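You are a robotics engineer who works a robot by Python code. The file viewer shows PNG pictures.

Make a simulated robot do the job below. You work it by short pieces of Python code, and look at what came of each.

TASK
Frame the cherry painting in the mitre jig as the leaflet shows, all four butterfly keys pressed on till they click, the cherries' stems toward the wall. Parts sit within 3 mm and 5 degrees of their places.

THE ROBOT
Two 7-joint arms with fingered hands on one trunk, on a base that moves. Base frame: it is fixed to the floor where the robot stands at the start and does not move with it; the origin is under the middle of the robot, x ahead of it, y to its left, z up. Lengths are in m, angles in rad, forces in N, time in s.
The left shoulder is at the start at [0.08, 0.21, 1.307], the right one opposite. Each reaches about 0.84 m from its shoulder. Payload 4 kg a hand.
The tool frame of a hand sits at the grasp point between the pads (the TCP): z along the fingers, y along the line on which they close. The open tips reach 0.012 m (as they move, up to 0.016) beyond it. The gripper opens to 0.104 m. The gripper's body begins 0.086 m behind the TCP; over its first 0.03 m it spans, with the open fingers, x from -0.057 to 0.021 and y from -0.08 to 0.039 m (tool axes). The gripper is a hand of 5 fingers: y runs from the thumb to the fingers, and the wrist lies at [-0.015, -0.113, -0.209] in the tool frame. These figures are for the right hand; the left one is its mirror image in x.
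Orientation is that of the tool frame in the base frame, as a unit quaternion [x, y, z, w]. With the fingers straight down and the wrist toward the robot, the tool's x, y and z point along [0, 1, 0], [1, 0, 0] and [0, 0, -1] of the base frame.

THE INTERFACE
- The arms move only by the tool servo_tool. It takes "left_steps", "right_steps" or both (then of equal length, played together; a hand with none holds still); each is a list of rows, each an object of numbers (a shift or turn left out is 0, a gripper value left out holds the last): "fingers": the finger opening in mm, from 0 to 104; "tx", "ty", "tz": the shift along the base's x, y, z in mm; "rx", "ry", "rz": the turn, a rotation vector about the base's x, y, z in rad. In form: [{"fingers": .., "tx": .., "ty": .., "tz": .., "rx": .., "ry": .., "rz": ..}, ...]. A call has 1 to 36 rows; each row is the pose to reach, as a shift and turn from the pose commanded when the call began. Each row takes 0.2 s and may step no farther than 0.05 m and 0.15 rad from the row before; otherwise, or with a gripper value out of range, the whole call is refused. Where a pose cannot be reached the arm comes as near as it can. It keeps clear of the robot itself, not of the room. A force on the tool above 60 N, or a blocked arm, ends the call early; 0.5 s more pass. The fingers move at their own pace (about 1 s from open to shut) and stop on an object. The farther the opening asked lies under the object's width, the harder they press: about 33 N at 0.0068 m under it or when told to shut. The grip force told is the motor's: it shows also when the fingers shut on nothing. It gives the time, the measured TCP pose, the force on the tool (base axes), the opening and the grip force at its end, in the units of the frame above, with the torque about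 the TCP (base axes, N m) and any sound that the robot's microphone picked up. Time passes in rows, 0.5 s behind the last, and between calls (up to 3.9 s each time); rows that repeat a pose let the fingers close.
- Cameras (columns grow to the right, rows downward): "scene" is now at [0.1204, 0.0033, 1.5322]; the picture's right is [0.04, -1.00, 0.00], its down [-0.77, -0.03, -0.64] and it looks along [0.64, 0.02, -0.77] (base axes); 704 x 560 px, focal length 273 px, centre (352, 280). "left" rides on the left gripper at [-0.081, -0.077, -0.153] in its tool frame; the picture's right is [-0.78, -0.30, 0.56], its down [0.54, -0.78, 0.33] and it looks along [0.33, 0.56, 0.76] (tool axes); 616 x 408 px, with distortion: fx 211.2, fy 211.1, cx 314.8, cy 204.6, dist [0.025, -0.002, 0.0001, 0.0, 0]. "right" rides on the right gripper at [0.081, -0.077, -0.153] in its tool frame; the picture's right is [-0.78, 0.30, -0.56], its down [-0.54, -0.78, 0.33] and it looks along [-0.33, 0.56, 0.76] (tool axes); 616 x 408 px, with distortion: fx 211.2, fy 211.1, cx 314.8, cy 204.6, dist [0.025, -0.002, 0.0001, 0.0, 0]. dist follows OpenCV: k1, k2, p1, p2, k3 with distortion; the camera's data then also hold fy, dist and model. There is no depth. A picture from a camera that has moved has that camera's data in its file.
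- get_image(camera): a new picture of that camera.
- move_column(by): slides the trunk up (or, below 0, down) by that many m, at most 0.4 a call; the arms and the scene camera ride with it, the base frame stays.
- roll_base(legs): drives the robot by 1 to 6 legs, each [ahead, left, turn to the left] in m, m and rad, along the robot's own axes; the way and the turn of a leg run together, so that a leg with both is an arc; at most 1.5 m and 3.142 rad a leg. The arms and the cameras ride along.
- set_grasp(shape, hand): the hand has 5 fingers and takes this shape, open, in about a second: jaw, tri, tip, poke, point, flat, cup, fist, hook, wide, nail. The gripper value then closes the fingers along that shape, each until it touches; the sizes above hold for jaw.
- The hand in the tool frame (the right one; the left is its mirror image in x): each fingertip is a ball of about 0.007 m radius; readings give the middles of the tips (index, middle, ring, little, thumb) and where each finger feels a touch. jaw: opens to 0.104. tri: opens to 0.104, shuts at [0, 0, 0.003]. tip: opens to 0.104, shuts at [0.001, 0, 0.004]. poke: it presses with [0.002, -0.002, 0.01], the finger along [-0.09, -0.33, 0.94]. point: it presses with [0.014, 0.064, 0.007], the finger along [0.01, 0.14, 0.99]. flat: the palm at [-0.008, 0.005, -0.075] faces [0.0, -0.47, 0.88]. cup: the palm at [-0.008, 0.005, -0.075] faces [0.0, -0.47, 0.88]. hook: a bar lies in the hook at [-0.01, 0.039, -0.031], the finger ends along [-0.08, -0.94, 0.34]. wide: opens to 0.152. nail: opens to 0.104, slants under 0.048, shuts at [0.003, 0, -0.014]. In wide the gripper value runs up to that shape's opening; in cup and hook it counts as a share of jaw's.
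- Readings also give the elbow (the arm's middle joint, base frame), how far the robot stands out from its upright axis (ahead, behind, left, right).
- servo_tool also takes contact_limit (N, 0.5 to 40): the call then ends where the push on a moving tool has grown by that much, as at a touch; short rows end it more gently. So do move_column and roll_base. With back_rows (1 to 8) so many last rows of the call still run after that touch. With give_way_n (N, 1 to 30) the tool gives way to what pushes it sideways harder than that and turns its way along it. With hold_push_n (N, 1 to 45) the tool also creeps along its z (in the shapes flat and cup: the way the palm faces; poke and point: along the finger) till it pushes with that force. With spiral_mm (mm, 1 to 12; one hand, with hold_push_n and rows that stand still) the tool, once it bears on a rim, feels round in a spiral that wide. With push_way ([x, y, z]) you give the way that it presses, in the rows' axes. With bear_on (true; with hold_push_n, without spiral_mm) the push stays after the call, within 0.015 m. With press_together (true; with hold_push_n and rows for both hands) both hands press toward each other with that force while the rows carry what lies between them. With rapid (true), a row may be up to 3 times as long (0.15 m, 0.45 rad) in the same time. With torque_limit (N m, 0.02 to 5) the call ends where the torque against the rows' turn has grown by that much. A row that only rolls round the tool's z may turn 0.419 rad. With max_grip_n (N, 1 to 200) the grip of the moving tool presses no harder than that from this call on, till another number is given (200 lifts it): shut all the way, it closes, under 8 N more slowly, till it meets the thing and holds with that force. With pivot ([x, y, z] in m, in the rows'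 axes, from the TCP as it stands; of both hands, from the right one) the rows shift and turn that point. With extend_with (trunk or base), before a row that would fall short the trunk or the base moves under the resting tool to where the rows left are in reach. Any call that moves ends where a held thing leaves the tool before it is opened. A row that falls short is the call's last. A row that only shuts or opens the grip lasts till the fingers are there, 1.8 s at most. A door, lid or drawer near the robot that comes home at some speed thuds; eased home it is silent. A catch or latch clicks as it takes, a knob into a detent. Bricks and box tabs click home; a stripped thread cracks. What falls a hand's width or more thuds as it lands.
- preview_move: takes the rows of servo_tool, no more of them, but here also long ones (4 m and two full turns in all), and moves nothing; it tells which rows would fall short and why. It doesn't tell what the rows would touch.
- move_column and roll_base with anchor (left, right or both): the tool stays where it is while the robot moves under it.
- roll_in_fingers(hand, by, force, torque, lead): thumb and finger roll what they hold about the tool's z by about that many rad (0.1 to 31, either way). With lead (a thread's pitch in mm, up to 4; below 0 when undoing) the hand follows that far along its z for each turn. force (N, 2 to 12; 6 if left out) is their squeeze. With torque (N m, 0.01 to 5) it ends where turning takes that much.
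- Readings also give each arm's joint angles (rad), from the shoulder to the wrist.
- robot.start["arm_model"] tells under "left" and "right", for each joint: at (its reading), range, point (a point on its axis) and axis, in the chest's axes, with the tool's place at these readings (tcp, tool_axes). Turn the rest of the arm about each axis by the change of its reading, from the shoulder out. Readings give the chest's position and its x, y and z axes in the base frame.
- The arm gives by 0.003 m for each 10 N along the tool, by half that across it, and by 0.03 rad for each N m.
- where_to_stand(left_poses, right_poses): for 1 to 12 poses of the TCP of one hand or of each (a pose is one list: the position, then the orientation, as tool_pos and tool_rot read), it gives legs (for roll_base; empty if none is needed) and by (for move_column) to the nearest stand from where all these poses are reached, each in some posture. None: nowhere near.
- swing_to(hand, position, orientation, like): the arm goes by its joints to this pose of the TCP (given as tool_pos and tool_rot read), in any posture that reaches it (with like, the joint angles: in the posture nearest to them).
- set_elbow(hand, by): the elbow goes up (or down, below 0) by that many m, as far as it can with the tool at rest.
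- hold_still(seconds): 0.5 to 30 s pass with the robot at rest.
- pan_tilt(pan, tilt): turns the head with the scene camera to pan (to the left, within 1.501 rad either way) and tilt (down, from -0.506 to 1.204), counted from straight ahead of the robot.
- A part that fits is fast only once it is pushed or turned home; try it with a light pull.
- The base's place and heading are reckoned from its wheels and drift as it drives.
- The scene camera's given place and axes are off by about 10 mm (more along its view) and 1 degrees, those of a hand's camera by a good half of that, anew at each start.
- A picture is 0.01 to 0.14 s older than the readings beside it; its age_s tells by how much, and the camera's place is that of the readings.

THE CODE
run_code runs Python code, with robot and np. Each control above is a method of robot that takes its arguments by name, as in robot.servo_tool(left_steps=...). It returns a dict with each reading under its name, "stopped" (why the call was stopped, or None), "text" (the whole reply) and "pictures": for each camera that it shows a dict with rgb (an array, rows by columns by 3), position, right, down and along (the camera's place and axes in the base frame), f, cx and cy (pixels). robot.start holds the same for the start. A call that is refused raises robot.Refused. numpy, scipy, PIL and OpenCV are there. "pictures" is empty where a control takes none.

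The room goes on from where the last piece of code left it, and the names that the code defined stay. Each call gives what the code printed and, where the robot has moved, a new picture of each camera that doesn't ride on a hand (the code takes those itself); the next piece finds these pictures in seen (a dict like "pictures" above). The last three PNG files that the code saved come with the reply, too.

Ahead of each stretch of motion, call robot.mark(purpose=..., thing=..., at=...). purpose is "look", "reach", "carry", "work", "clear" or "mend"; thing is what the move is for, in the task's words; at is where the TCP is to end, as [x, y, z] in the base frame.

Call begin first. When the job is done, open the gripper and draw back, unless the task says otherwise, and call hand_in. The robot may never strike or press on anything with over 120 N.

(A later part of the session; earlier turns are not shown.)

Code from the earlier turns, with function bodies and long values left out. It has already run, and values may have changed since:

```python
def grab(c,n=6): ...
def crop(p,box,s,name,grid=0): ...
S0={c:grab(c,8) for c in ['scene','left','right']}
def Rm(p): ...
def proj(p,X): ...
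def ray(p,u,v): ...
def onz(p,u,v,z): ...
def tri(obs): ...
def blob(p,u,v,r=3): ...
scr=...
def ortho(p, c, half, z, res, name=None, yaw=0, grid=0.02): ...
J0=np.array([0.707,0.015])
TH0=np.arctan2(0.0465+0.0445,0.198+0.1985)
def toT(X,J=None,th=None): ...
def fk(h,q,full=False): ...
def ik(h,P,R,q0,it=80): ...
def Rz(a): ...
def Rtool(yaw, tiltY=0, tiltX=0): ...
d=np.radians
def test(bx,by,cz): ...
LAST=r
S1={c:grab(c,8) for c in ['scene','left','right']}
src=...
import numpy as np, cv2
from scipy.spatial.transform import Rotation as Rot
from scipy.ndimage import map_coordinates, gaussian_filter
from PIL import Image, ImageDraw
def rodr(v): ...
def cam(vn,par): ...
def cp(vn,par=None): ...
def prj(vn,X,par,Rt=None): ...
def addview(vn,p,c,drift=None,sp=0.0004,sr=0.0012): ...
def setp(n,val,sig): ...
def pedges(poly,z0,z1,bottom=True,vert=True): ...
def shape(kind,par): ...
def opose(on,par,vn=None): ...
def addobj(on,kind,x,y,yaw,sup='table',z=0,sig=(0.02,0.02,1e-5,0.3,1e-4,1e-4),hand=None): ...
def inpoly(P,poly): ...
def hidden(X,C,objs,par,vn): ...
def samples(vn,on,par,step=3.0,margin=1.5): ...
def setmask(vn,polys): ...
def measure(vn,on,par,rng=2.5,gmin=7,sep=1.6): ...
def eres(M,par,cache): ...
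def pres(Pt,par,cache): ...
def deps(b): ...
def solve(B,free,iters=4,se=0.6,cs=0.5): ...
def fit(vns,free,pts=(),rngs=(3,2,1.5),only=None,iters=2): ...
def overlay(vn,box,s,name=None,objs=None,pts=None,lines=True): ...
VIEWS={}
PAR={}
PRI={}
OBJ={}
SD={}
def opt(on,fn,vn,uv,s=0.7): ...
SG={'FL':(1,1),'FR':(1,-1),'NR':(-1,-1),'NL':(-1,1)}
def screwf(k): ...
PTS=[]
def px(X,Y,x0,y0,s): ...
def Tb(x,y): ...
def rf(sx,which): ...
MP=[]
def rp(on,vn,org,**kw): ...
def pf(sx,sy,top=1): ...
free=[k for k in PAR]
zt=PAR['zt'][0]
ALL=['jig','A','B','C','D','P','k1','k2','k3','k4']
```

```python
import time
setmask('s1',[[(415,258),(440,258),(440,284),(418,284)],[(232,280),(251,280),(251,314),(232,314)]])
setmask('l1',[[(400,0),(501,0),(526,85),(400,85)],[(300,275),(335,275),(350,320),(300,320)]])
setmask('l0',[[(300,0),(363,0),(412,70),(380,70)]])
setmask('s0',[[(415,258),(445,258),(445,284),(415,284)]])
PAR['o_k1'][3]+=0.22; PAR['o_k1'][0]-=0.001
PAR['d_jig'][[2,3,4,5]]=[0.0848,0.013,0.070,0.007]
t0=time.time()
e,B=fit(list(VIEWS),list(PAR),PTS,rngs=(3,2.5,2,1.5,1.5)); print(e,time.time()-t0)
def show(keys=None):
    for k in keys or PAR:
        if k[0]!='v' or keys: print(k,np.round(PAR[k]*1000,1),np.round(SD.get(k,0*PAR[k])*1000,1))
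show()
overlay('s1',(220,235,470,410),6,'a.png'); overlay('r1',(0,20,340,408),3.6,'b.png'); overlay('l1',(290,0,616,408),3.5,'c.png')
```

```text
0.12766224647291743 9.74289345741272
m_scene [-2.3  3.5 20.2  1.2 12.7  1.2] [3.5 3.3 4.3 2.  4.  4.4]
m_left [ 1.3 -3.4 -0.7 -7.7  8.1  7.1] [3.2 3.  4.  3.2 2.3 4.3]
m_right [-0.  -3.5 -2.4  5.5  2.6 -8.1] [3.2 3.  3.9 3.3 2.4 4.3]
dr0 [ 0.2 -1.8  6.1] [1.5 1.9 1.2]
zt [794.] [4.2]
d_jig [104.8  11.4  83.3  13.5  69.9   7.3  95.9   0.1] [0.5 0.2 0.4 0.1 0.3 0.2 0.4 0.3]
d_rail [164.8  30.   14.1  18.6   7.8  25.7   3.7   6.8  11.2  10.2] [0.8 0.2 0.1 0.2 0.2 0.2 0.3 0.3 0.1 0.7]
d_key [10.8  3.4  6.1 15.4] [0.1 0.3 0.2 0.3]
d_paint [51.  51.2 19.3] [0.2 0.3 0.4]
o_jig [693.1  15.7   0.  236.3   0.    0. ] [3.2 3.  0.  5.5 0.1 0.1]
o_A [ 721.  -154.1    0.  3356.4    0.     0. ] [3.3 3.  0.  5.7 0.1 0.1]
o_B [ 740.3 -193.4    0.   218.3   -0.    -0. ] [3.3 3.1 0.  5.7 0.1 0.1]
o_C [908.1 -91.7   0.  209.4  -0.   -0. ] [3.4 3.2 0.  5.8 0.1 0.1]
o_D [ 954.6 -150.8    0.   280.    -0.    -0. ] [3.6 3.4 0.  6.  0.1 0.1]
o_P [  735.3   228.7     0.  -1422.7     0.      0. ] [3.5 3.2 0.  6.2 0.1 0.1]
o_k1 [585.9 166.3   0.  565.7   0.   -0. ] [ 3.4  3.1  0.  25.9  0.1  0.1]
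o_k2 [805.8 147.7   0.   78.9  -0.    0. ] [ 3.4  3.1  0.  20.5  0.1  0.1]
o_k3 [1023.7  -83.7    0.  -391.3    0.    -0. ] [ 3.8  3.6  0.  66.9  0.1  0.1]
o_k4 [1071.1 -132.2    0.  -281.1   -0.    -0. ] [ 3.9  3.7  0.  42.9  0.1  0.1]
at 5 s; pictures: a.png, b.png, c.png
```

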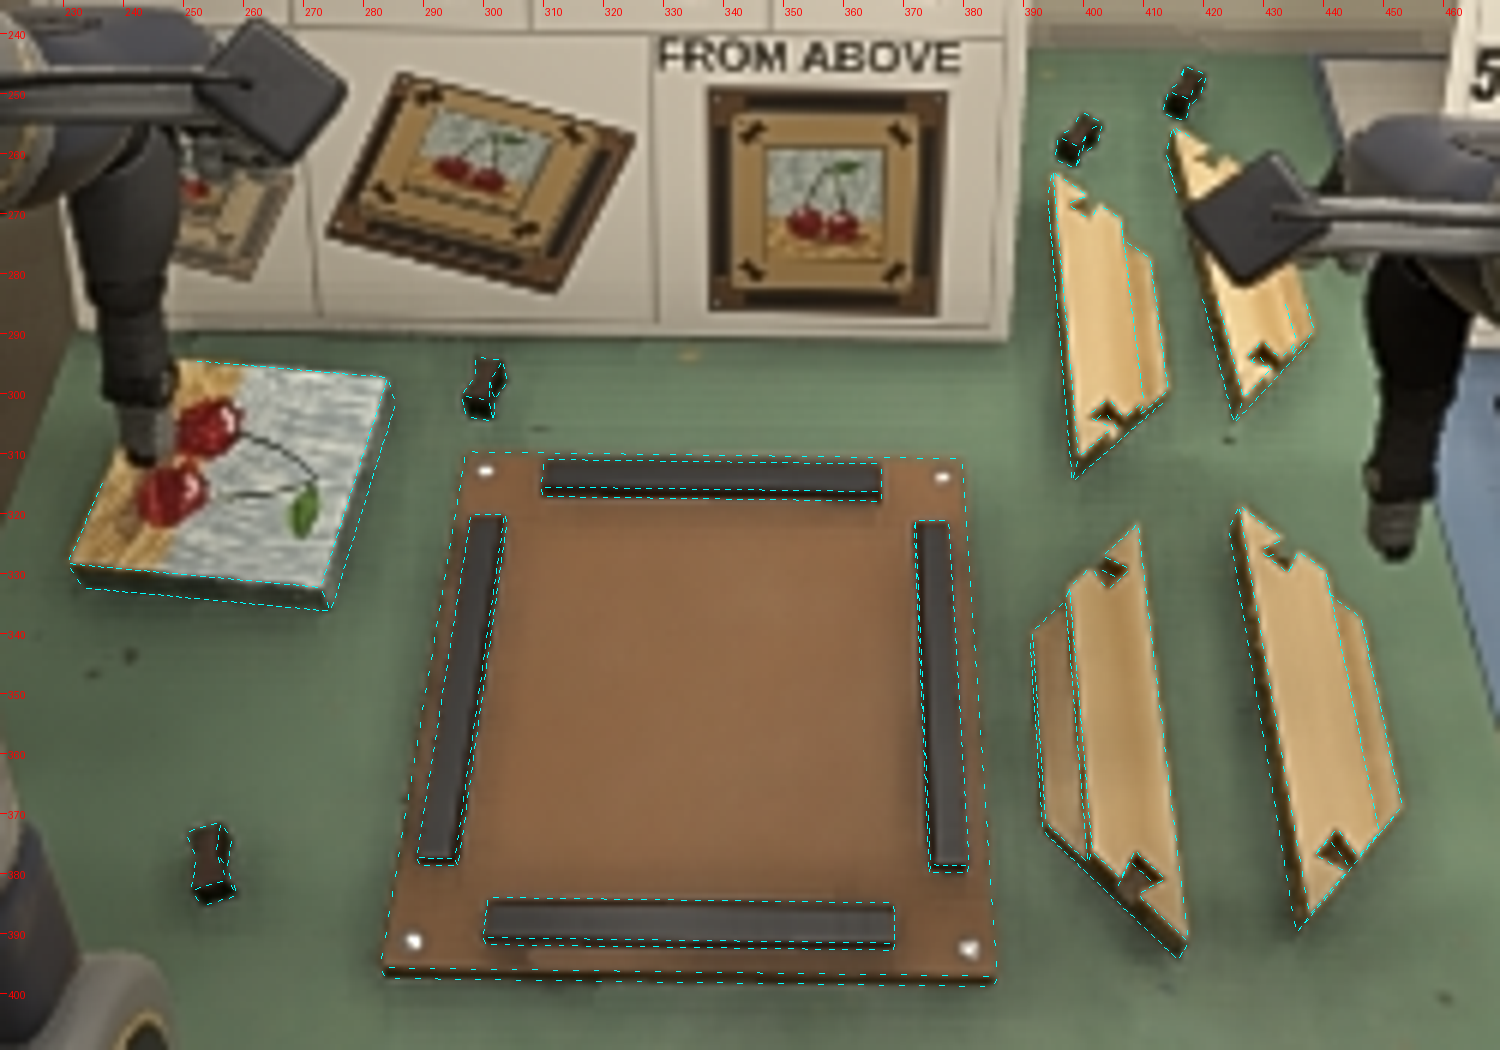

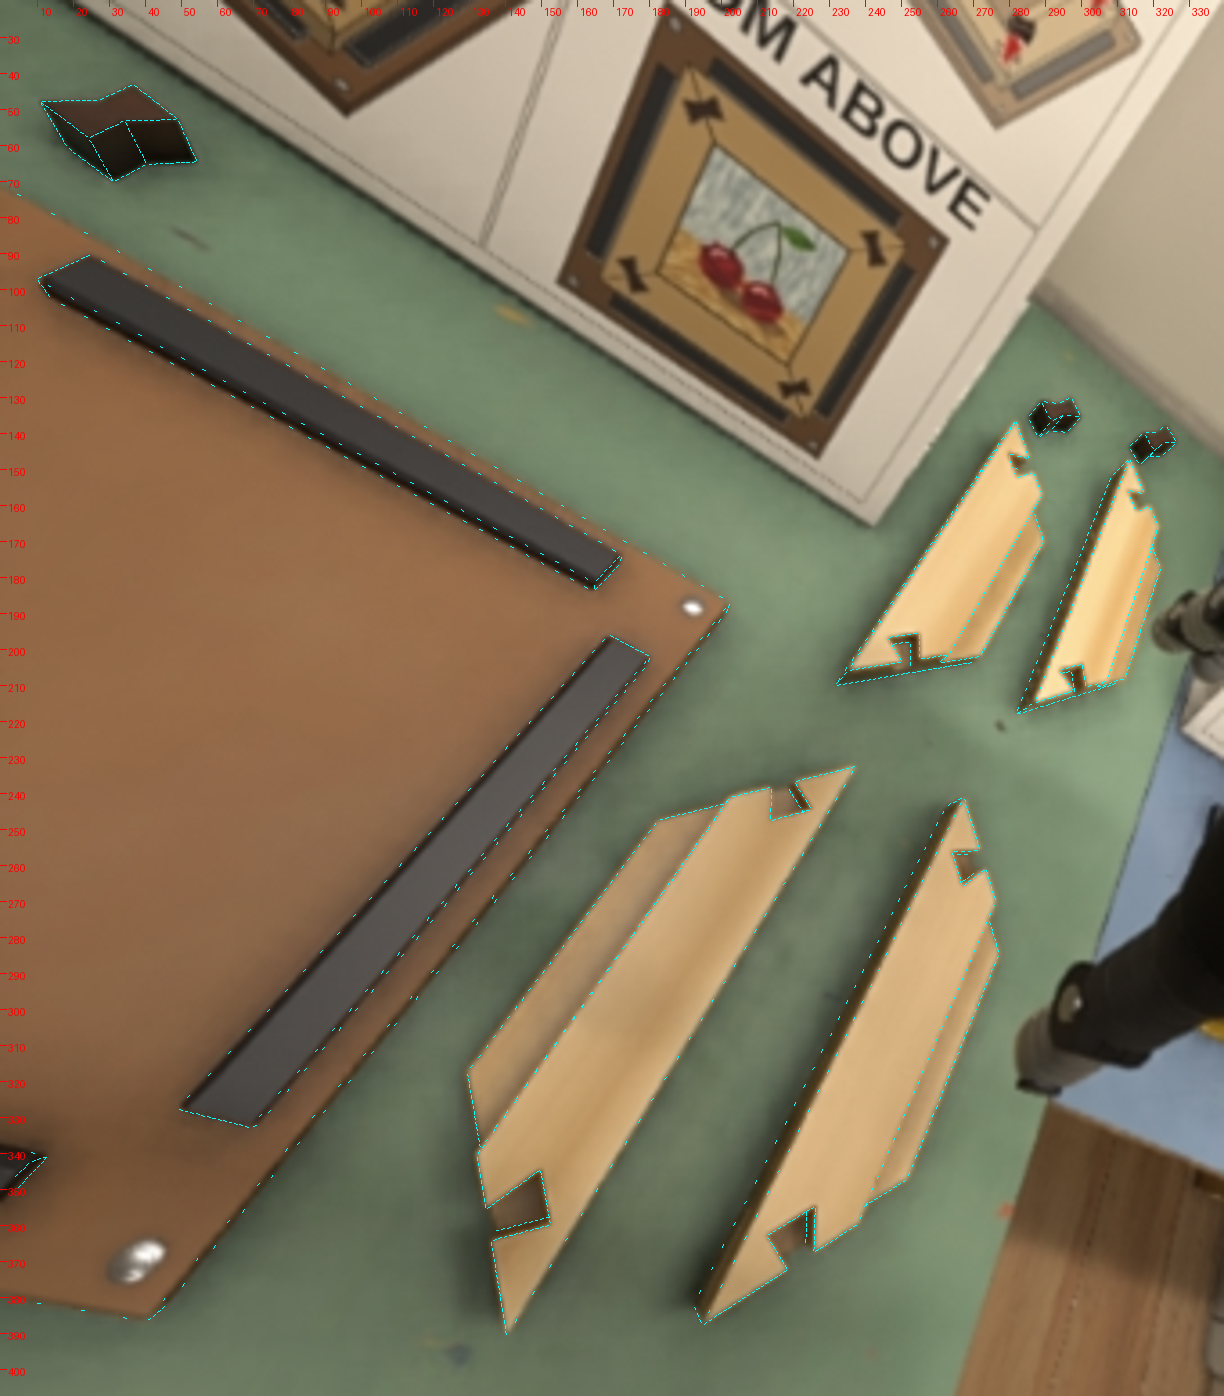

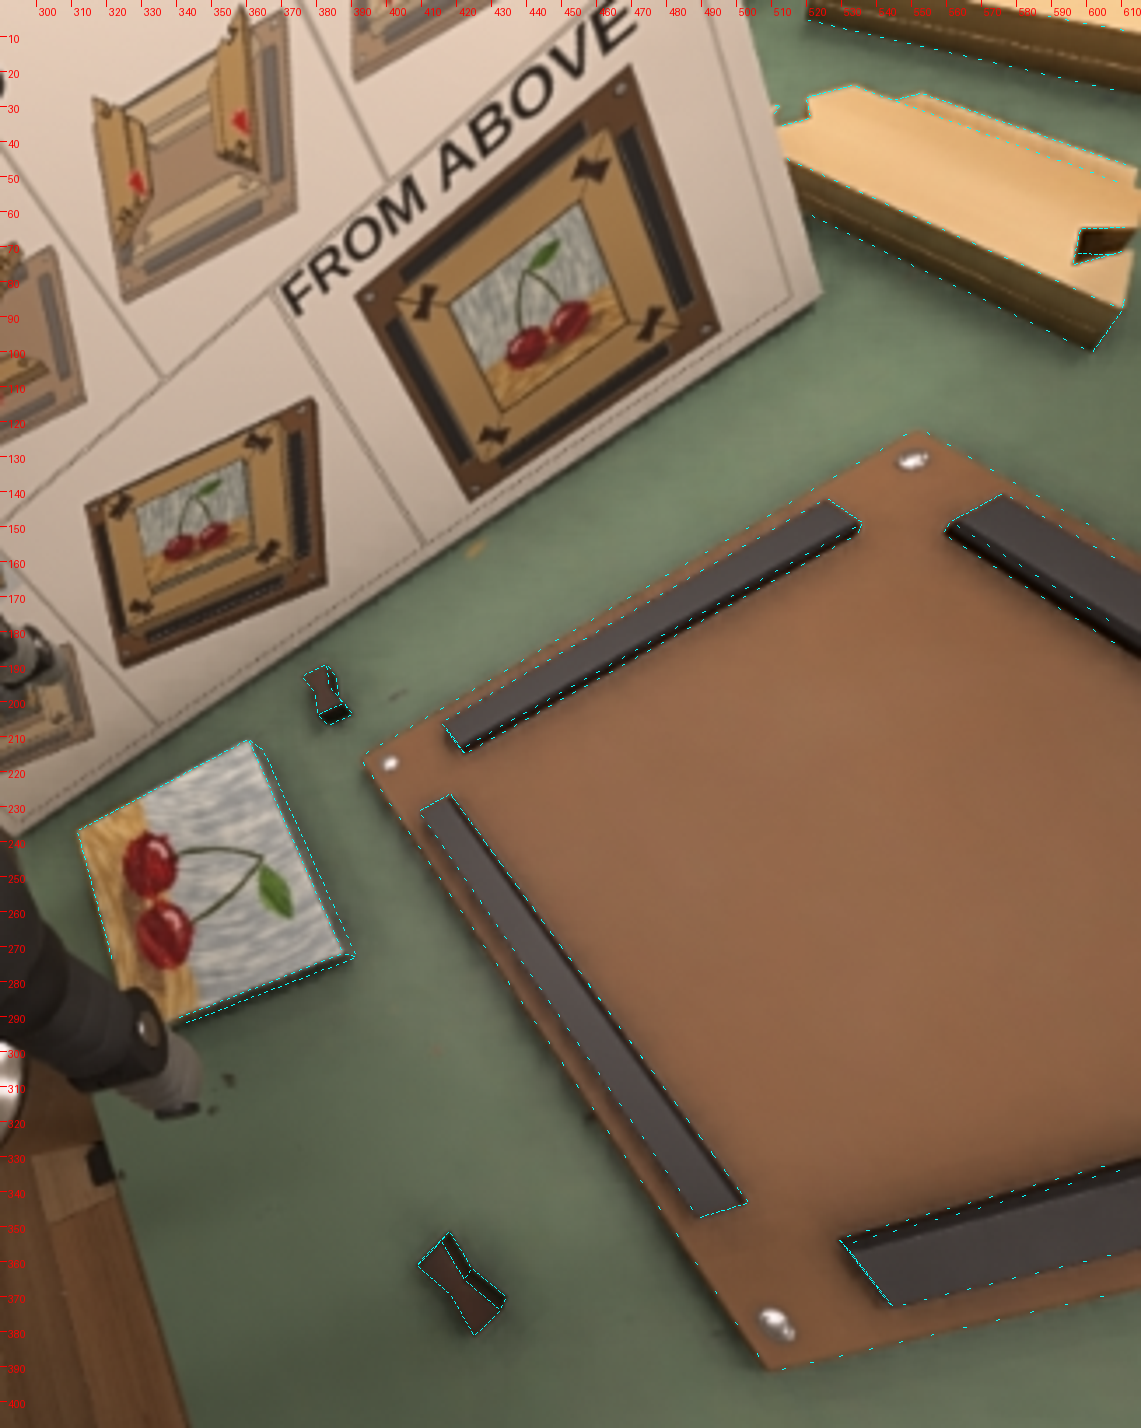

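```python
from scipy.spatial.transform import Slerp
ST=dict(LAST)
def upd(r,quiet=False,h=None):
    global ST
    ST.update(r)
    if not quiet:
        print('t',r.get('time_s'),'stopped:',r.get('stopped'))
        for l in r['text'].split('\n'):
            if any(l.startswith(k) for k in ('time_s','trunk','robot x','stands','chest','head')): continue
            if h and l.startswith('left' if h=='right' else 'right'): continue
            print('  ',l)
    return r
def pose(h): return np.array(ST[h+'_tool_pos'],float),Rot.from_quat(ST[h+'_tool_rot']).as_matrix()
def mkrows(h,wps,fing=None,v=0.035,w=0.13,nmin=2,start=None,rounds=2,fspan=(0,0.8),ease=True):
    P0,R0=start or pose(h)
    Ps=[P0]+[np.array(p,float) for p,R in wps]; Rs=[R0]
    for p,R in wps: Rs.append(Rs[-1] if R is None else R)
    # dense polyline in (position, orientation index), corners rounded
    K=np.array([np.r_[p,i] for i,p in enumerate(Ps)])
    for k in range(rounds if len(K)>2 else 0):
        N=[K[0]]
        for i in range(1,len(K)-1):
            for j in (i-1,i+1):
                L=np.linalg.norm(K[j,:3]-K[i,:3]); N.append(K[i]+(K[j]-K[i])*min(0.25,0.02/(k+1)/max(L,1e-6)))
        K=np.array(N+[K[-1]])
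    K=np.vstack([np.linspace(a,b,20,endpoint=False) for a,b in zip(K[:-1],K[1:])]+[K[-1:]])
    sl=Slerp(np.arange(len(Rs)),Rot.from_matrix(Rs)); RR=sl(np.clip(K[:,3],0,len(Rs)-1))
    ds=np.maximum(np.linalg.norm(np.diff(K[:,:3],axis=0),axis=1)/v,(RR[1:]*RR[:-1].inv()).magnitude()/w)+1e-9
    S=np.r_[0,np.cumsum(ds)]
    n=max(nmin,int(np.ceil(S[-1]+(1.2 if ease else 0))))
    sp=np.ones(n)
    if ease and n>=3: sp[0]=0.55; sp[-1]=0.3
    s=np.cumsum(sp)/sp.sum()*S[-1]; rows=[]; f0=ST[h+'_grip_width']*1000
    for i,si in enumerate(s):
        k=np.array([np.interp(si,S,K[:,j]) for j in range(4)]); dp=(k[:3]-P0)*1000
        rv=Rot.from_matrix(sl(min(k[3],len(Rs)-1)).as_matrix()@R0.T).as_rotvec()
        row=dict(tx=dp[0],ty=dp[1],tz=dp[2],rx=rv[0],ry=rv[1],rz=rv[2])
        if fing is not None:
            a=np.clip(((i+1)/n-fspan[0])/(fspan[1]-fspan[0]),0,1)
            if a>0: row['fingers']=float(np.clip(f0+(fing-f0)*a,0,152))
        rows.append({k_:float(v_) for k_,v_ in row.items()})
    return rows
def run(h,rows,quiet=False,**kw): return upd(robot.servo_tool(**{h+'_steps':rows},**kw),quiet,h)
def prev(h,rows): print(len(rows),robot.preview_move(**{h+'_steps':rows})['text'])
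def jig(): return PAR['o_jig'][:2].copy(),PAR['o_jig'][3]
def JT(X): return toT(X,*jig())
def JB(x,y,z):
    J,th=jig(); return np.r_[J+Rz(th)[:2,:2]@np.array([x,y]),z]
def look(c,vn,objs,n=5,**kw):
    addview(vn,grab(c,n),c,**kw); VIEWS[vn]['objs']=list(objs)
    VIEWS[vn]['tool']={h:pose(h)[::-1] for h in ('left','right')}
    VIEWS[vn]['tips']={h:np.array(ST[h+'_fingertips']) for h in ('left','right')}
def tipsW(h):
    P,R=pose(h); return np.array(ST[h+'_fingertips'])@R.T+P
R_,t_=opose('B',PAR); gB=R_@np.array([0,-0.015,0.018])+t_; RB=Rtool(PAR['o_B'][3]-np.pi/2)
print(gB,JT(gB))
rows=mkrows('right',[(gB+[0,0,0.05],RB)],fing=44)
prev('right',rows)
prev('right',mkrows('right',[(gB+[0,0,0.05],RB),(gB,RB)],fing=44))
```

```text
[ 0.7435 -0.208   0.812 ] [-0.0034 -0.2293  0.812 ]
14 every row is in reach
right fingertips at the last pose, as now bent (base frame): [[0.761, -0.264, 0.86], [0.745, -0.268, 0.859], [0.728, -0.272, 0.863], [0.713, -0.273, 0.882], [0.73, -0.151, 0.861]]
15 every row is in reach
right fingertips at the last pose, as now bent (base frame): [[0.761, -0.264, 0.81], [0.745, -0.268, 0.809], [0.728, -0.272, 0.813], [0.713, -0.273, 0.832], [0.73, -0.151, 0.811]]
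at 5 s; pictures: scene
```

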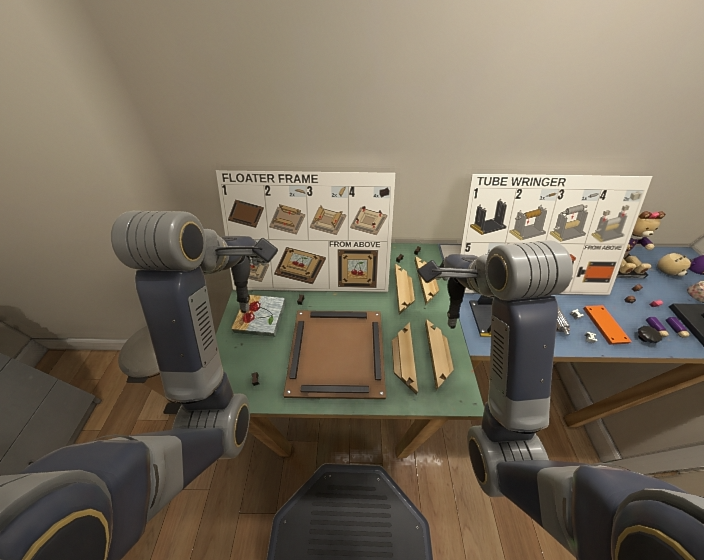

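```python
robot.mark(purpose='reach',thing='frame rail for the near side',at=list(gB))
rows=mkrows('right',[(gB+[0,0,0.04],RB)],fing=42)
run('right',rows)
look('right','r2',ALL); look('scene','s2',ALL); look('left','l2',ALL)
overlay('r2',(0,0,616,408),2.4,'a.png',pts=tipsW('right'))
```

```text
t 8.6 stopped: None
   right_tool_pos: [0.7423, -0.209, 0.8528]
   right_tool_rot: [0.994, 0.11, -0.004, 0.0]
   right_ft_force: [0.7, -0.1, 0.0]
   right_moment: [0.0, 0.0, 0.01]
   right_grip_width: 0.0434
   right_finger_force: 0.0
   right_shape: jaw
   right_fingertips: [[0.007, 0.0272, 0.0041], [-0.0115, 0.028, 0.0038], [-0.0262, 0.0292, 0.0], [-0.0423, 0.0308, -0.012], [0.0006, -0.029, 0.0018]]
   right_joint angles: [-1.011, 0.496, 0.784, 1.726, -1.115, -2.016, 1.33]
   right_elbow: [0.4564, -0.1752, 0.9079]
   right joints allow a turn about the tool's z of: [2.094, -2.618]
at 9 s; pictures: scene, a.png
```

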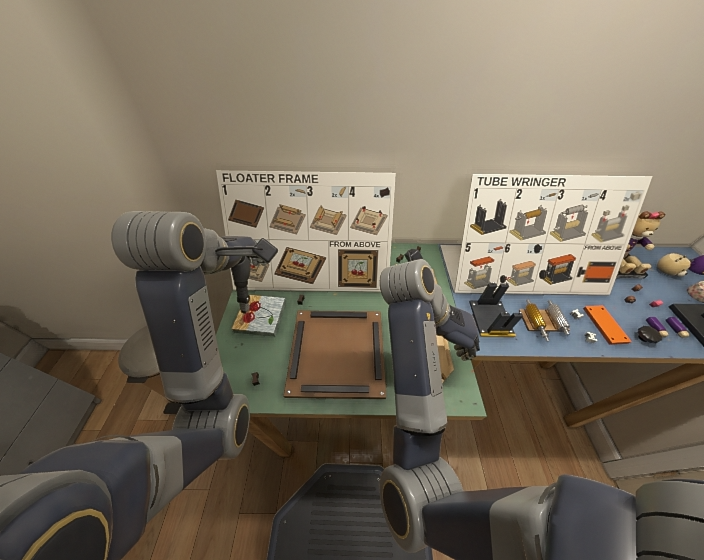

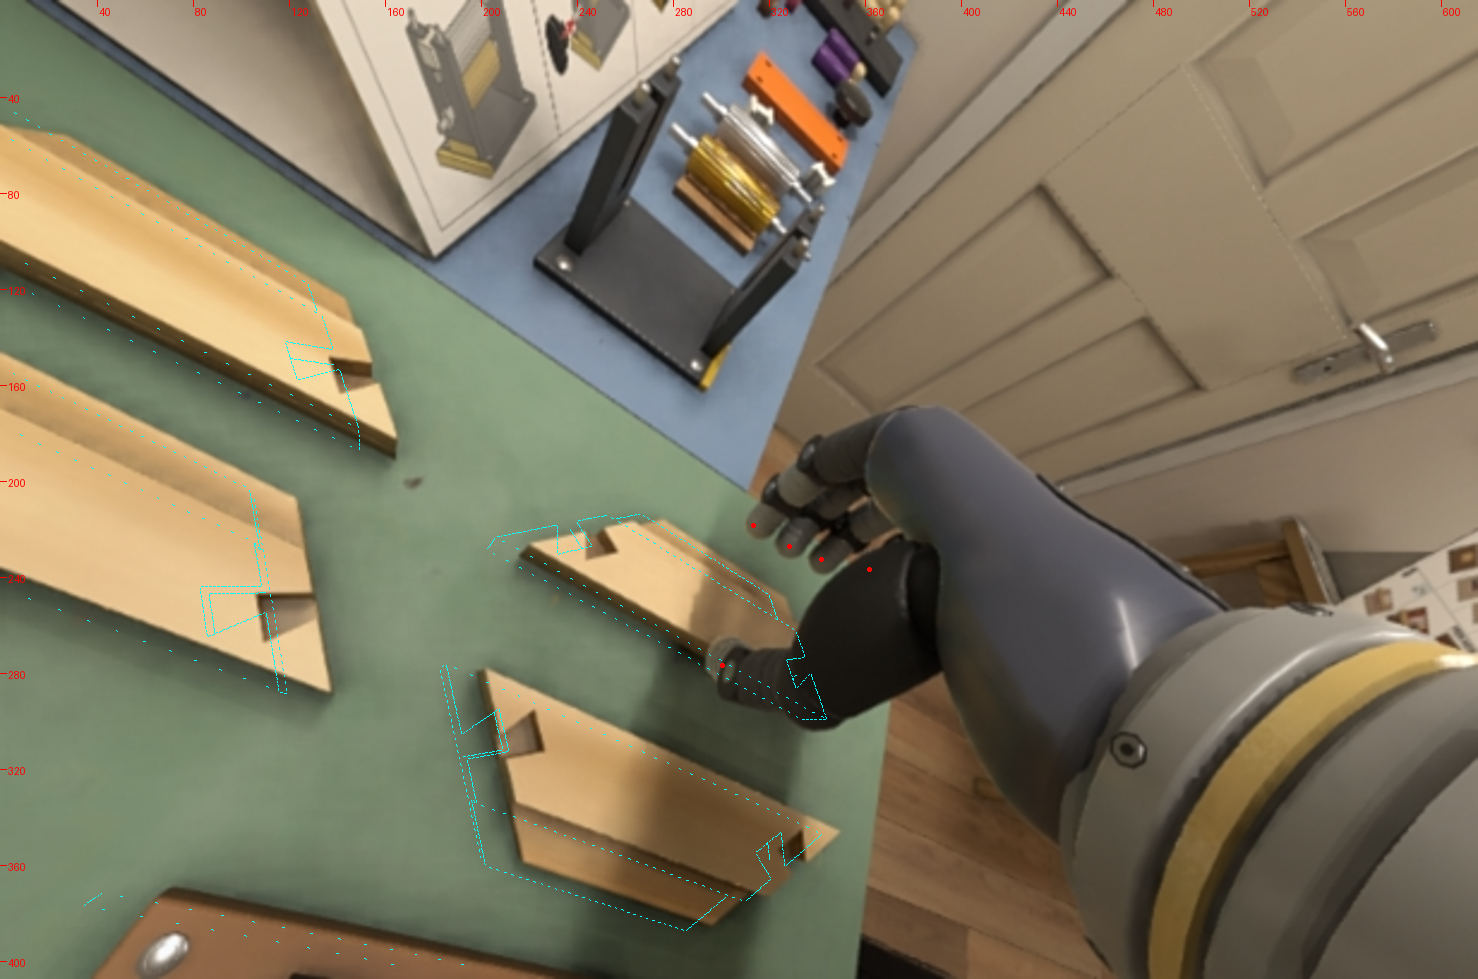

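```python
print(ST['chest position'],ST['robot x, y, heading'],ST['left_tool_pos'])
for vn in ['r2','s2','l2','s1','l1']: print(vn,VIEWS[vn]['p']['position'],VIEWS[vn]['p']['along'],VIEWS[vn]['p']['age_s'])
MP=[]
rp('A','r2',(0,0,2.4),tipF=(486,668),tipN=(840,831),inF=(514,801),ledF=(523,860),ledN=(712,924))
rp('B','r2',(0,0,2.4),tipF=(529,546),ledF=(664,520))
rp('C','r2',(0,0,2.4),tipN=(332,692),ledN=(296,497),inN=(305,548))
rp('D','r2',(0,0,2.4),tipN=(398,440),ledN=(346,297),inN=(362,329))
MP.append(opt('jig',screwf('FR'),'r2',px(164,953,0,0,2.4),1.5))
V01=['s0','l0','r0','s1','l1','r1']
e,B=fit(V01,list(PAR),PTS+MP,rngs=(1.5,),iters=1)
print(solve(B+MP,list(PAR),8)); show(); show(['v_r2','v_r1','v_l1','v_r0'])
print([np.round(pres(m,PAR,{}),1) for m in MP])
overlay('r2',(0,0,616,408),2.4,'a.png',pts=tipsW('right'))
```

```text
[0.304, -0.1125, 1.1779] [0.3035, -0.1148, 0.22] [0.7083, 0.1912, 0.9734]
r2 [ 0.8039 -0.1146  1.0055] [-0.2095 -0.6175 -0.7582] 0.041
s2 [ 0.418  -0.085   1.4026] [ 0.6228  0.1623 -0.7654] 0.047
l2 [0.6502 0.0942 1.1266] [ 0.4701  0.4442 -0.7628] 0.048
s1 [ 0.4183 -0.0856  1.4026] [ 0.6227  0.1627 -0.7654] 0.05
l1 [0.6497 0.093  1.1258] [ 0.4698  0.4459 -0.7619] 0.051
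0.12964690908288334
m_scene [-6.3  7.2 14.6  1.3 14.2  3.3] [2.3 2.8 3.4 2.  3.8 4.2]
m_left [-0.5  2.6 -4.4 -6.2  9.2  9.1] [2.4 1.8 3.1 3.1 2.2 4.2]
m_right [-3.5 -0.9 -8.8  3.6  3.5 -6.2] [2.2 1.4 2.9 3.2 2.2 4.1]
dr0 [-0.3 -2.4  6.1] [1.3 1.9 1.1]
zt [795.9] [4.]
d_jig [104.8  11.4  83.2  13.5  69.9   7.3  95.9   0.1] [0.4 0.2 0.3 0.1 0.3 0.2 0.4 0.3]
d_rail [164.8  30.1  14.1  18.6   7.9  25.6   3.7   6.8  11.2  10.3] [0.6 0.1 0.1 0.2 0.2 0.2 0.3 0.3 0.1 0.6]
d_key [10.8  3.4  6.1 15.4] [0.1 0.3 0.2 0.3]
d_paint [51.  51.2 19.3] [0.2 0.2 0.4]
o_jig [686.2  17.5   0.  233.6   0.    0. ] [1.1 0.9 0.  5.3 0.1 0.1]
o_A [ 713.6 -152.4    0.  3353.7    0.     0. ] [0.5 0.5 0.  5.4 0.1 0.1]
o_B [ 732.7 -191.8    0.   215.9   -0.    -0. ] [0.5 0.5 0.  5.5 0.1 0.1]
o_C [900.9 -90.6   0.  207.3  -0.   -0. ] [0.9 1.  0.  5.6 0.1 0.1]
o_D [ 947.3 -149.7    0.   277.2   -0.    -0. ] [1.  1.1 0.  5.7 0.1 0.1]
o_P [  728.9   230.3     0.  -1425.3     0.      0. ] [2.2 1.5 0.  5.9 0.1 0.1]
o_k1 [579.3 168.4   0.  563.1   0.   -0. ] [ 1.9  1.6  0.  25.1  0.1  0.1]
o_k2 [799.2 149.1   0.   75.6  -0.    0. ] [ 1.8  1.3  0.  20.1  0.1  0.1]
o_k3 [1016.5  -82.9    0.  -394.4    0.    -0. ] [ 1.6  1.6  0.  65.5  0.1  0.1]
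o_k4 [1063.8 -131.5    0.  -283.5   -0.    -0. ] [ 1.7  1.8  0.  42.4  0.1  0.1]
v_r2 [ 0.1  0.   0.2  0.1  0.  -0. ] [0.4 0.4 0.4 1.2 1.2 1.1]
v_r1 [ 0.1 -0.3 -0.3 -0.6  0.1 -0.2] [0.4 0.4 0.3 1.  1.  0.9]
v_l1 [-0.2  0.2  0.   0.4  0.4 -0.4] [0.4 0.4 0.4 1.  1.  1. ]
v_r0 [-0.1  0.2  0.1  0.5 -0.4  0.3] [0.4 0.4 0.4 1.  1.  1. ]
[array([-0.6, -0.7]), array([0.2, 0.1]), array([ 0.8, -0.1]), array([0.1, 0.4]), array([-0.2,  0.3]), array([-0.3, -1.1]), array([-0.3, -0.3]), array([-0.4,  0.2]), array([0.3, 0.2]), array([-0. ,  0.3]), array([ 0.2, -0.4]), array([0.1, 0.3]), array([-0. , -0.1]), array([0.1, 0.6])]
at 9 s; pictures: a.png
```

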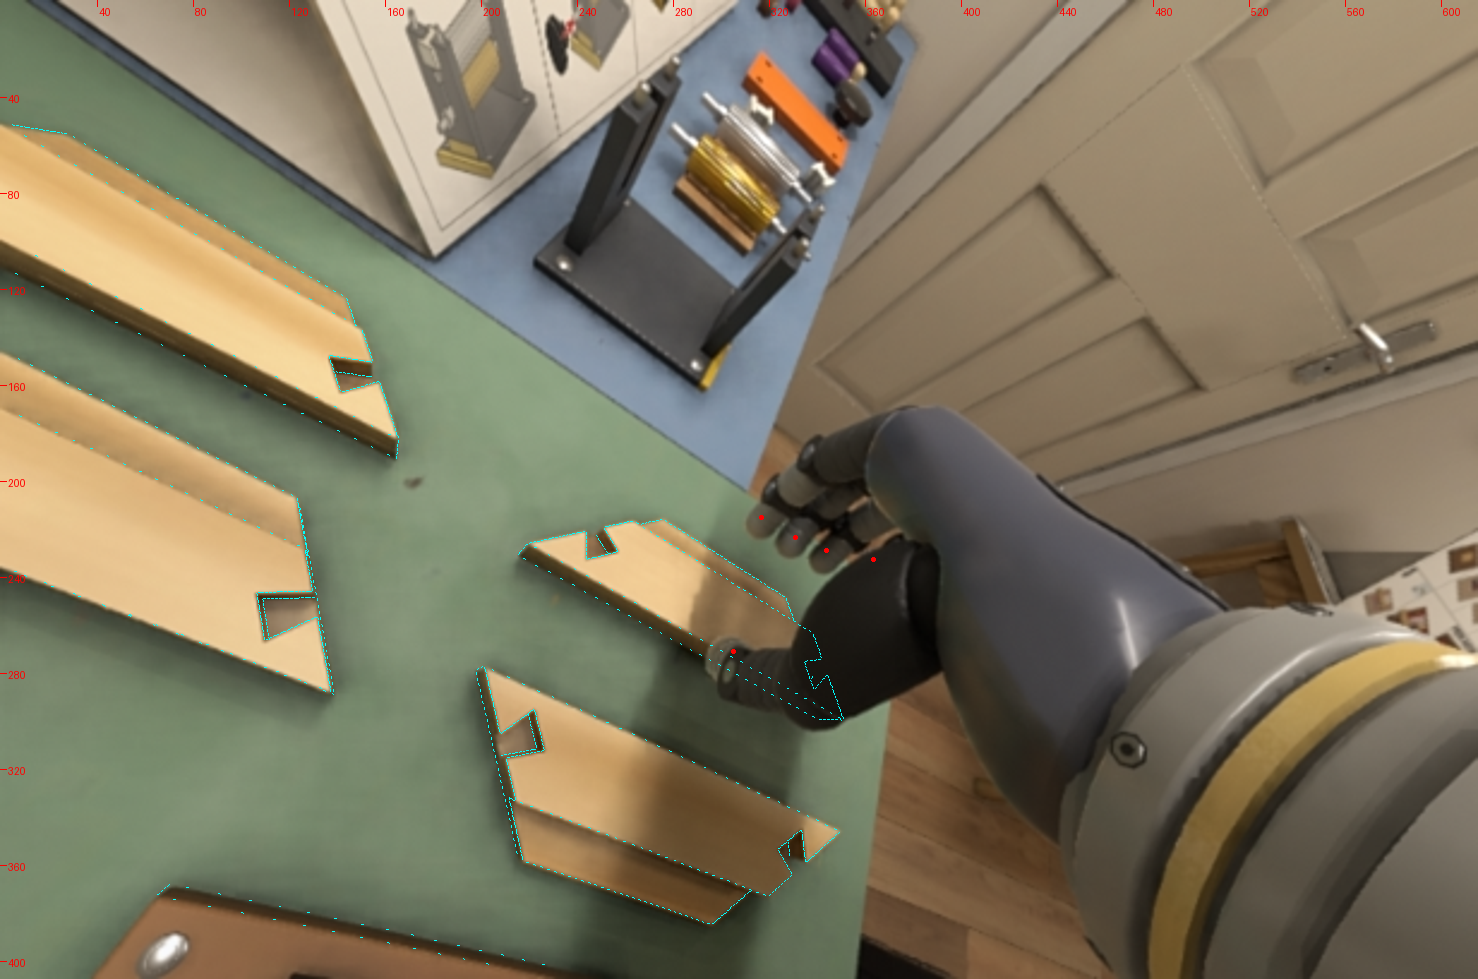

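```python
overlay('r2',(280,185,380,305),10,'a.png',pts=tipsW('right'),lines=False)
overlay('s2',(370,250,500,400),8,'b.png',pts=list(tipsW('right'))+[cp('r2')['position']],lines=False)
overlay('l2',(290,0,616,408),3,'c.png',pts=list(tipsW('right'))+list(tipsW('left')))
```

```text
at 9 s; pictures: a.png, b.png, c.png
```

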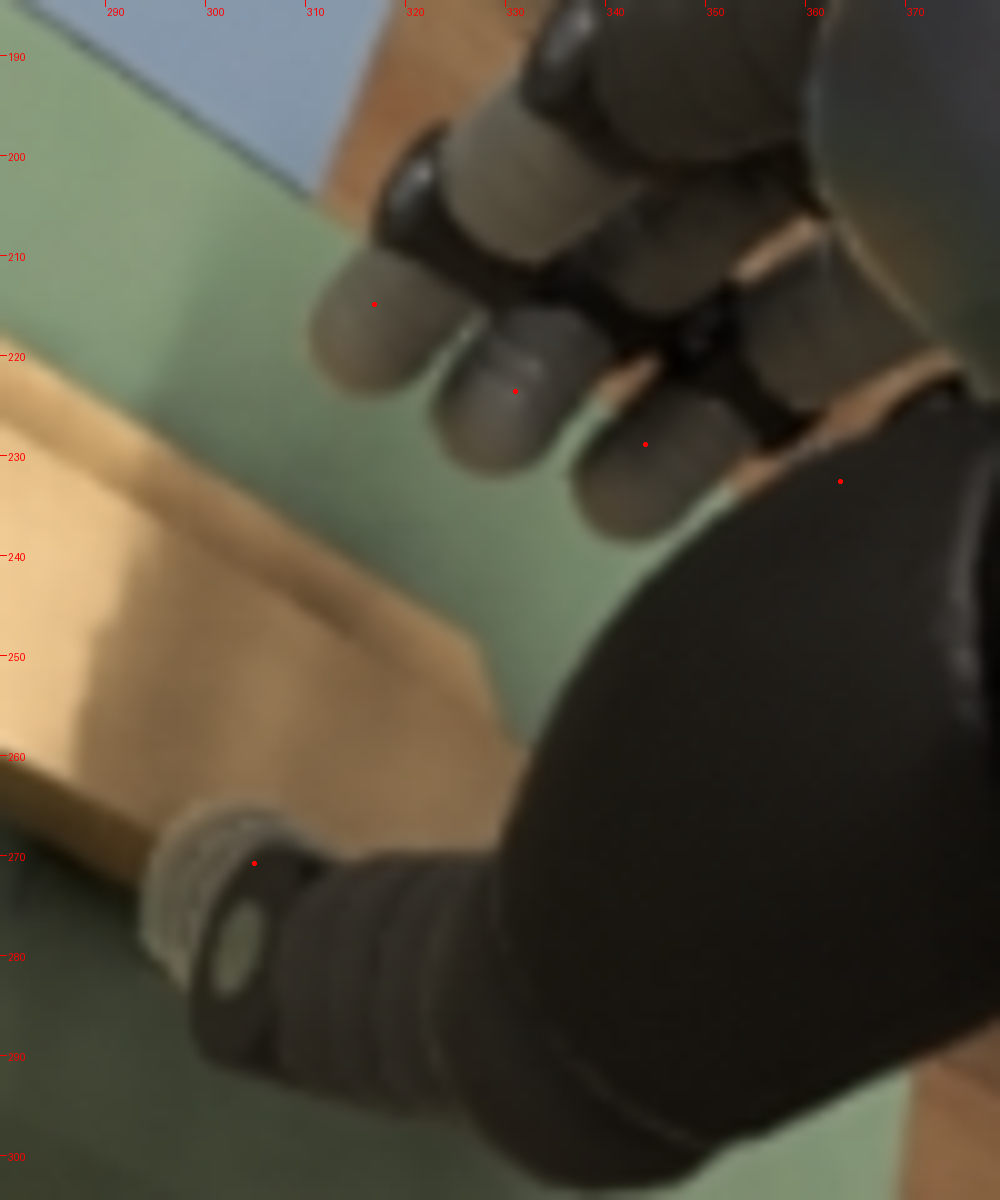

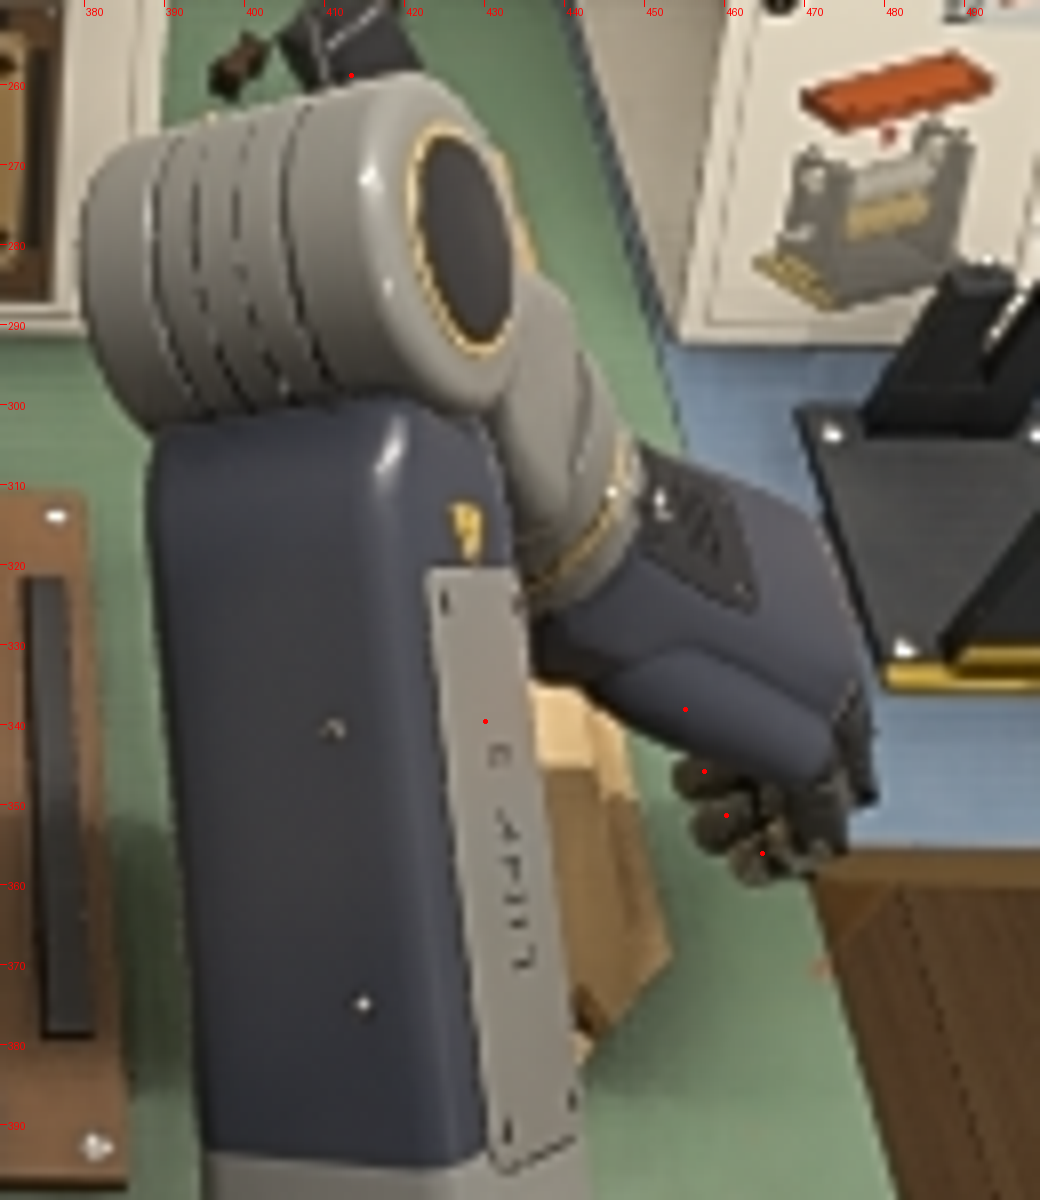

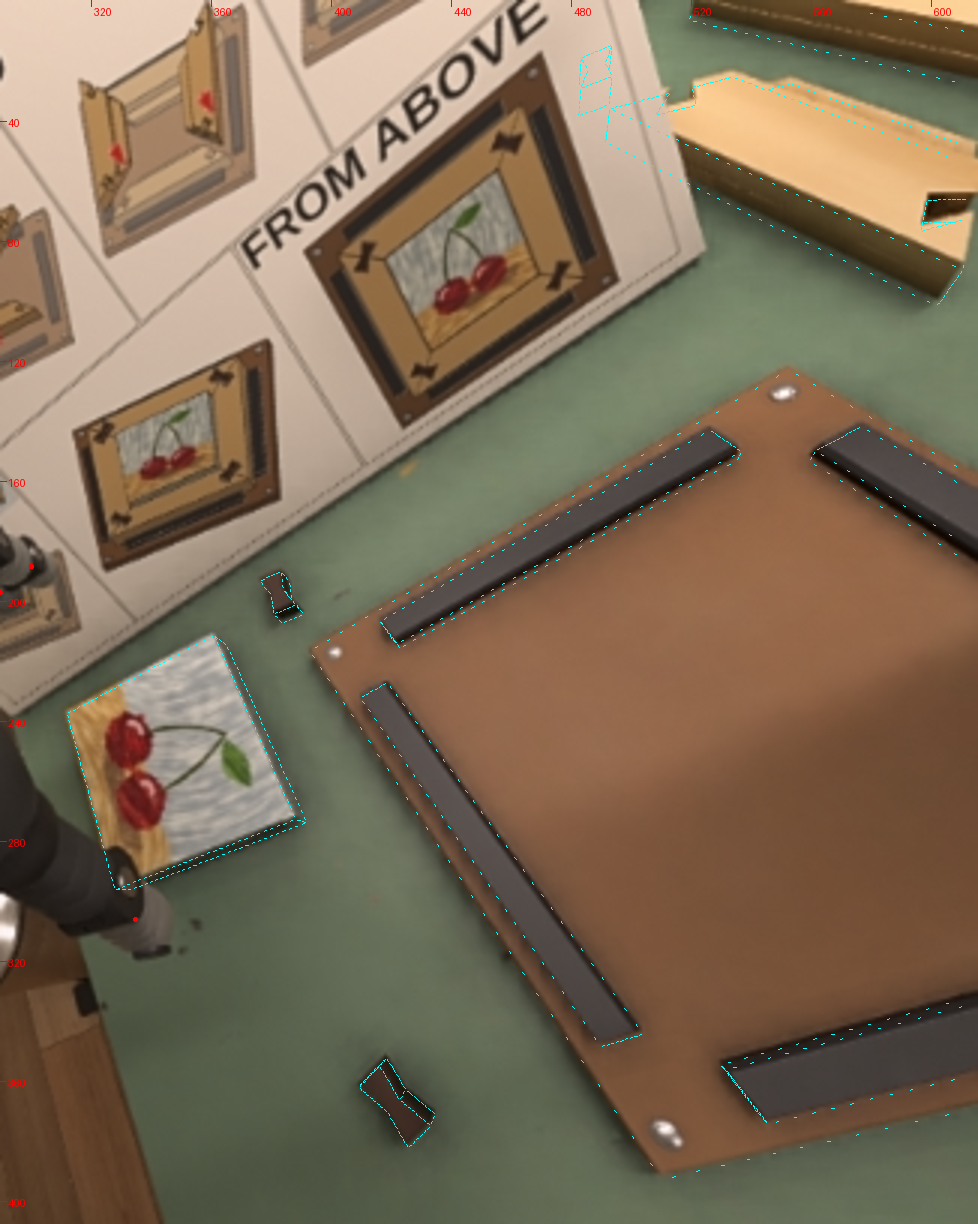

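```python
for vn in VIEWS: PRI['v_'+vn]=(np.zeros(6),np.array([0.0007]*3+[0.002]*3))
def tippt(vn,h,i,uv,s=1.2):
    tl=VIEWS[vn]['tips'][h][i]; Rt,tt=VIEWS[vn]['tool'][h]; c0=VIEWS[vn]['p']['position']
    def f(par):
        X=Rt@tl+tt
        if VIEWS[vn]['cam']==h:
            e=par['v_'+vn]; X=c0+rodr(e[3:])@(X-c0)+e[:3]
        return X
    return dict(vn=vn,uv=uv,s=s,f=f,deps=[])
TP=[tippt('r2','right',0,(316.5,218.2)),tippt('r2','right',1,(329,226.1)),tippt('r2','right',2,(342.8,232.7)),tippt('r2','right',4,(301.7,273.5),2)]
HM_R=[(290,262),(330,262),(335,245),(352,230),(335,240),(308,222),(330,180),(380,165),(616,250),(616,408),(440,408),(390,290),(340,308),(292,292)]
setmask('r2',[HM_R])
setmask('l2',[[(400,0),(501,0),(526,85),(400,85)],[(300,275),(335,275),(350,320),(300,320)]])
setmask('s2',[[(376,240),(500,240),(500,420),(390,420),(385,305),(376,295)],[(232,280),(251,280),(251,314),(232,314)]])
e,B=fit(list(VIEWS),list(PAR),PTS+TP,rngs=(2.5,1.5,1.5)); print(e); show(); show([k for k in PAR if k[0]=='v'])
print([np.round(pres(m,PAR,{}),1) for m in TP])
```

```text
0.12741809599791087
m_scene [-5.   4.9 12.1  1.5 11.4  0.1] [2.2 1.7 2.4 2.1 3.7 4.1]
m_left [-1.8  1.9 -6.8 -8.6  7.6  5.9] [1.7 1.4 1.5 3.  2.2 4. ]
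m_right [ -1.7  -2.9 -11.3   6.4   2.2  -8.8] [0.7 0.8 1.3 3.  2.2 3.9]
dr0 [-0.5 -3.6  5.9] [1.5 1.9 1.5]
zt [799.3] [1.6]
d_jig [104.9  11.3  83.3  13.6  70.    7.2  95.9   0.2] [0.4 0.2 0.3 0.1 0.3 0.2 0.4 0.3]
d_rail [164.7  30.   14.1  18.7   8.   25.6   3.8   6.9  11.2  10.6] [0.7 0.1 0.1 0.1 0.2 0.1 0.2 0.2 0.1 0.4]
d_key [10.8  3.4  6.1 15.3] [0.1 0.3 0.2 0.3]
d_paint [51.  51.1 19. ] [0.2 0.2 0.4]
o_jig [686.5  17.4   0.  237.8   0.    0. ] [1.2 1.1 0.  5.  0.1 0.1]
o_A [ 714.6 -152.3    0.  3357.8    0.     0. ] [0.7 0.7 0.  5.1 0.1 0.1]
o_B [ 734.  -191.7    0.   219.7   -0.    -0. ] [0.6 0.7 0.  5.1 0.1 0.1]
o_C [901.7 -89.8   0.  211.6  -0.   -0. ] [1.  1.  0.  5.1 0.1 0.1]
o_D [ 948.3 -148.9    0.   281.3    0.    -0. ] [1.1 1.2 0.  5.2 0.1 0.1]
o_P [  728.4   230.5     0.  -1421.5     0.      0. ] [2.2 1.7 0.  5.5 0.1 0.1]
o_k1 [578.9 167.8   0.  568.4   0.   -0. ] [ 2.   1.7  0.  20.1  0.1  0.1]
o_k2 [799.  149.5   0.   82.5  -0.    0. ] [ 1.8  1.5  0.  19.3  0.1  0.1]
o_k3 [1017.5  -81.6    0.  -388.5    0.    -0. ] [ 1.7  1.6  0.  66.2  0.1  0.1]
o_k4 [1065.1 -130.1    0.  -276.8   -0.    -0. ] [ 1.8  1.7  0.  42.9  0.1  0.1]
v_s0 [-0.1  0.1  0.2  0.  -0.3 -0.3] [0.6 0.7 0.7 1.5 1.4 1.5]
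v_s1 [ 0.1  0.1 -0.1 -0.3 -0.1  0.3] [0.6 0.6 0.6 1.4 1.4 1.4]
v_l0 [ 0.2 -0.3  0.2 -0.9 -0.9  0.6] [0.6 0.6 0.6 1.4 1.4 1.5]
v_l1 [ 0.1  0.3  0.6 -0.3 -0.  -0.4] [0.5 0.5 0.5 1.4 1.4 1.3]
v_r0 [-0.1  0.2  0.  -0.8 -0.2  0.2] [0.6 0.6 0.6 1.4 1.4 1.6]
v_r1 [ 0.2 -0.9 -0.4 -1.5 -0.1  0. ] [0.6 0.6 0.4 1.4 1.5 1.3]
v_r2 [ 0.2  0.7  0.3  1.  -1.3 -0.8] [0.7 0.6 0.6 1.6 1.4 1.3]
v_s2 [ 0.1 -0.1 -0.1  0.1  0.3 -0.1] [0.6 0.6 0.6 1.4 1.4 1.4]
v_l2 [-0.4 -0.1 -0.7  0.9  1.7 -0.4] [0.5 0.5 0.5 1.4 1.4 1.3]
[array([-1.1, -0.9]), array([ 0.4, -0.2]), array([-0.5, -1.5]), array([ 1.5, -0.7])]
at 9 s; pictures: none, as the robot has not moved
```

```python
R_,t_=opose('B',PAR); RB=Rtool(PAR['o_B'][3]-np.pi/2); gB=R_@np.array([0,-0.015,0])+t_+RB@np.array([0.003,0,0]); gB[2]=0.815
print(gB)
robot.mark(purpose='reach',thing='frame rail for the near side',at=list(gB))
rows=mkrows('right',[(gB+[0,0,0.016],RB),(gB,RB)],fing=38,v=0.004,ease=False,fspan=(0,0.3))
run('right',rows,contact_limit=2.5)
look('right','r3',ALL)
overlay('r3',(180,150,420,400),5,'a.png',pts=tipsW('right'))
```

```text
[ 0.7401 -0.2057  0.815 ]
t 11.1 stopped: stopped in row 10 (right hand): the force on the tool changed by as much as was asked; the commanded pose now lies on the row's line, as far along as the tool got
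   right_tool_pos: [0.7404, -0.206, 0.82]
   right_tool_rot: [0.994, 0.106, 0.001, 0.002]
   right_ft_force: [-0.5, -0.1, 1.9]
   right_moment: [-0.05, -0.01, 0.03]
   right_grip_width: 0.0369
   right_finger_force: 0.1
   right_shape: jaw
   right_fingertips: [[0.0064, 0.0266, 0.0038], [-0.0109, 0.0262, 0.0046], [-0.0265, 0.027, -0.0006], [-0.0438, 0.0289, -0.0125], [-0.0003, -0.0274, 0.0029]]
   right_touch: [[0.0099, 0.0264, 0.0115], [-0.0065, 0.0246, 0.0118], -, -, -]
   right_joint angles: [-1.232, 0.555, 1.112, 1.674, -1.197, -1.834, 1.381]
   right_elbow: [0.4261, -0.151, 0.916]
   right joints allow a turn about the tool's z of: [2.094, -2.793]
   stopped in row 10 (right hand): the force on the tool changed by as much as was asked; the commanded pose now lies on the row's line, as far along as the tool got
at 11 s; pictures: scene, a.png
```

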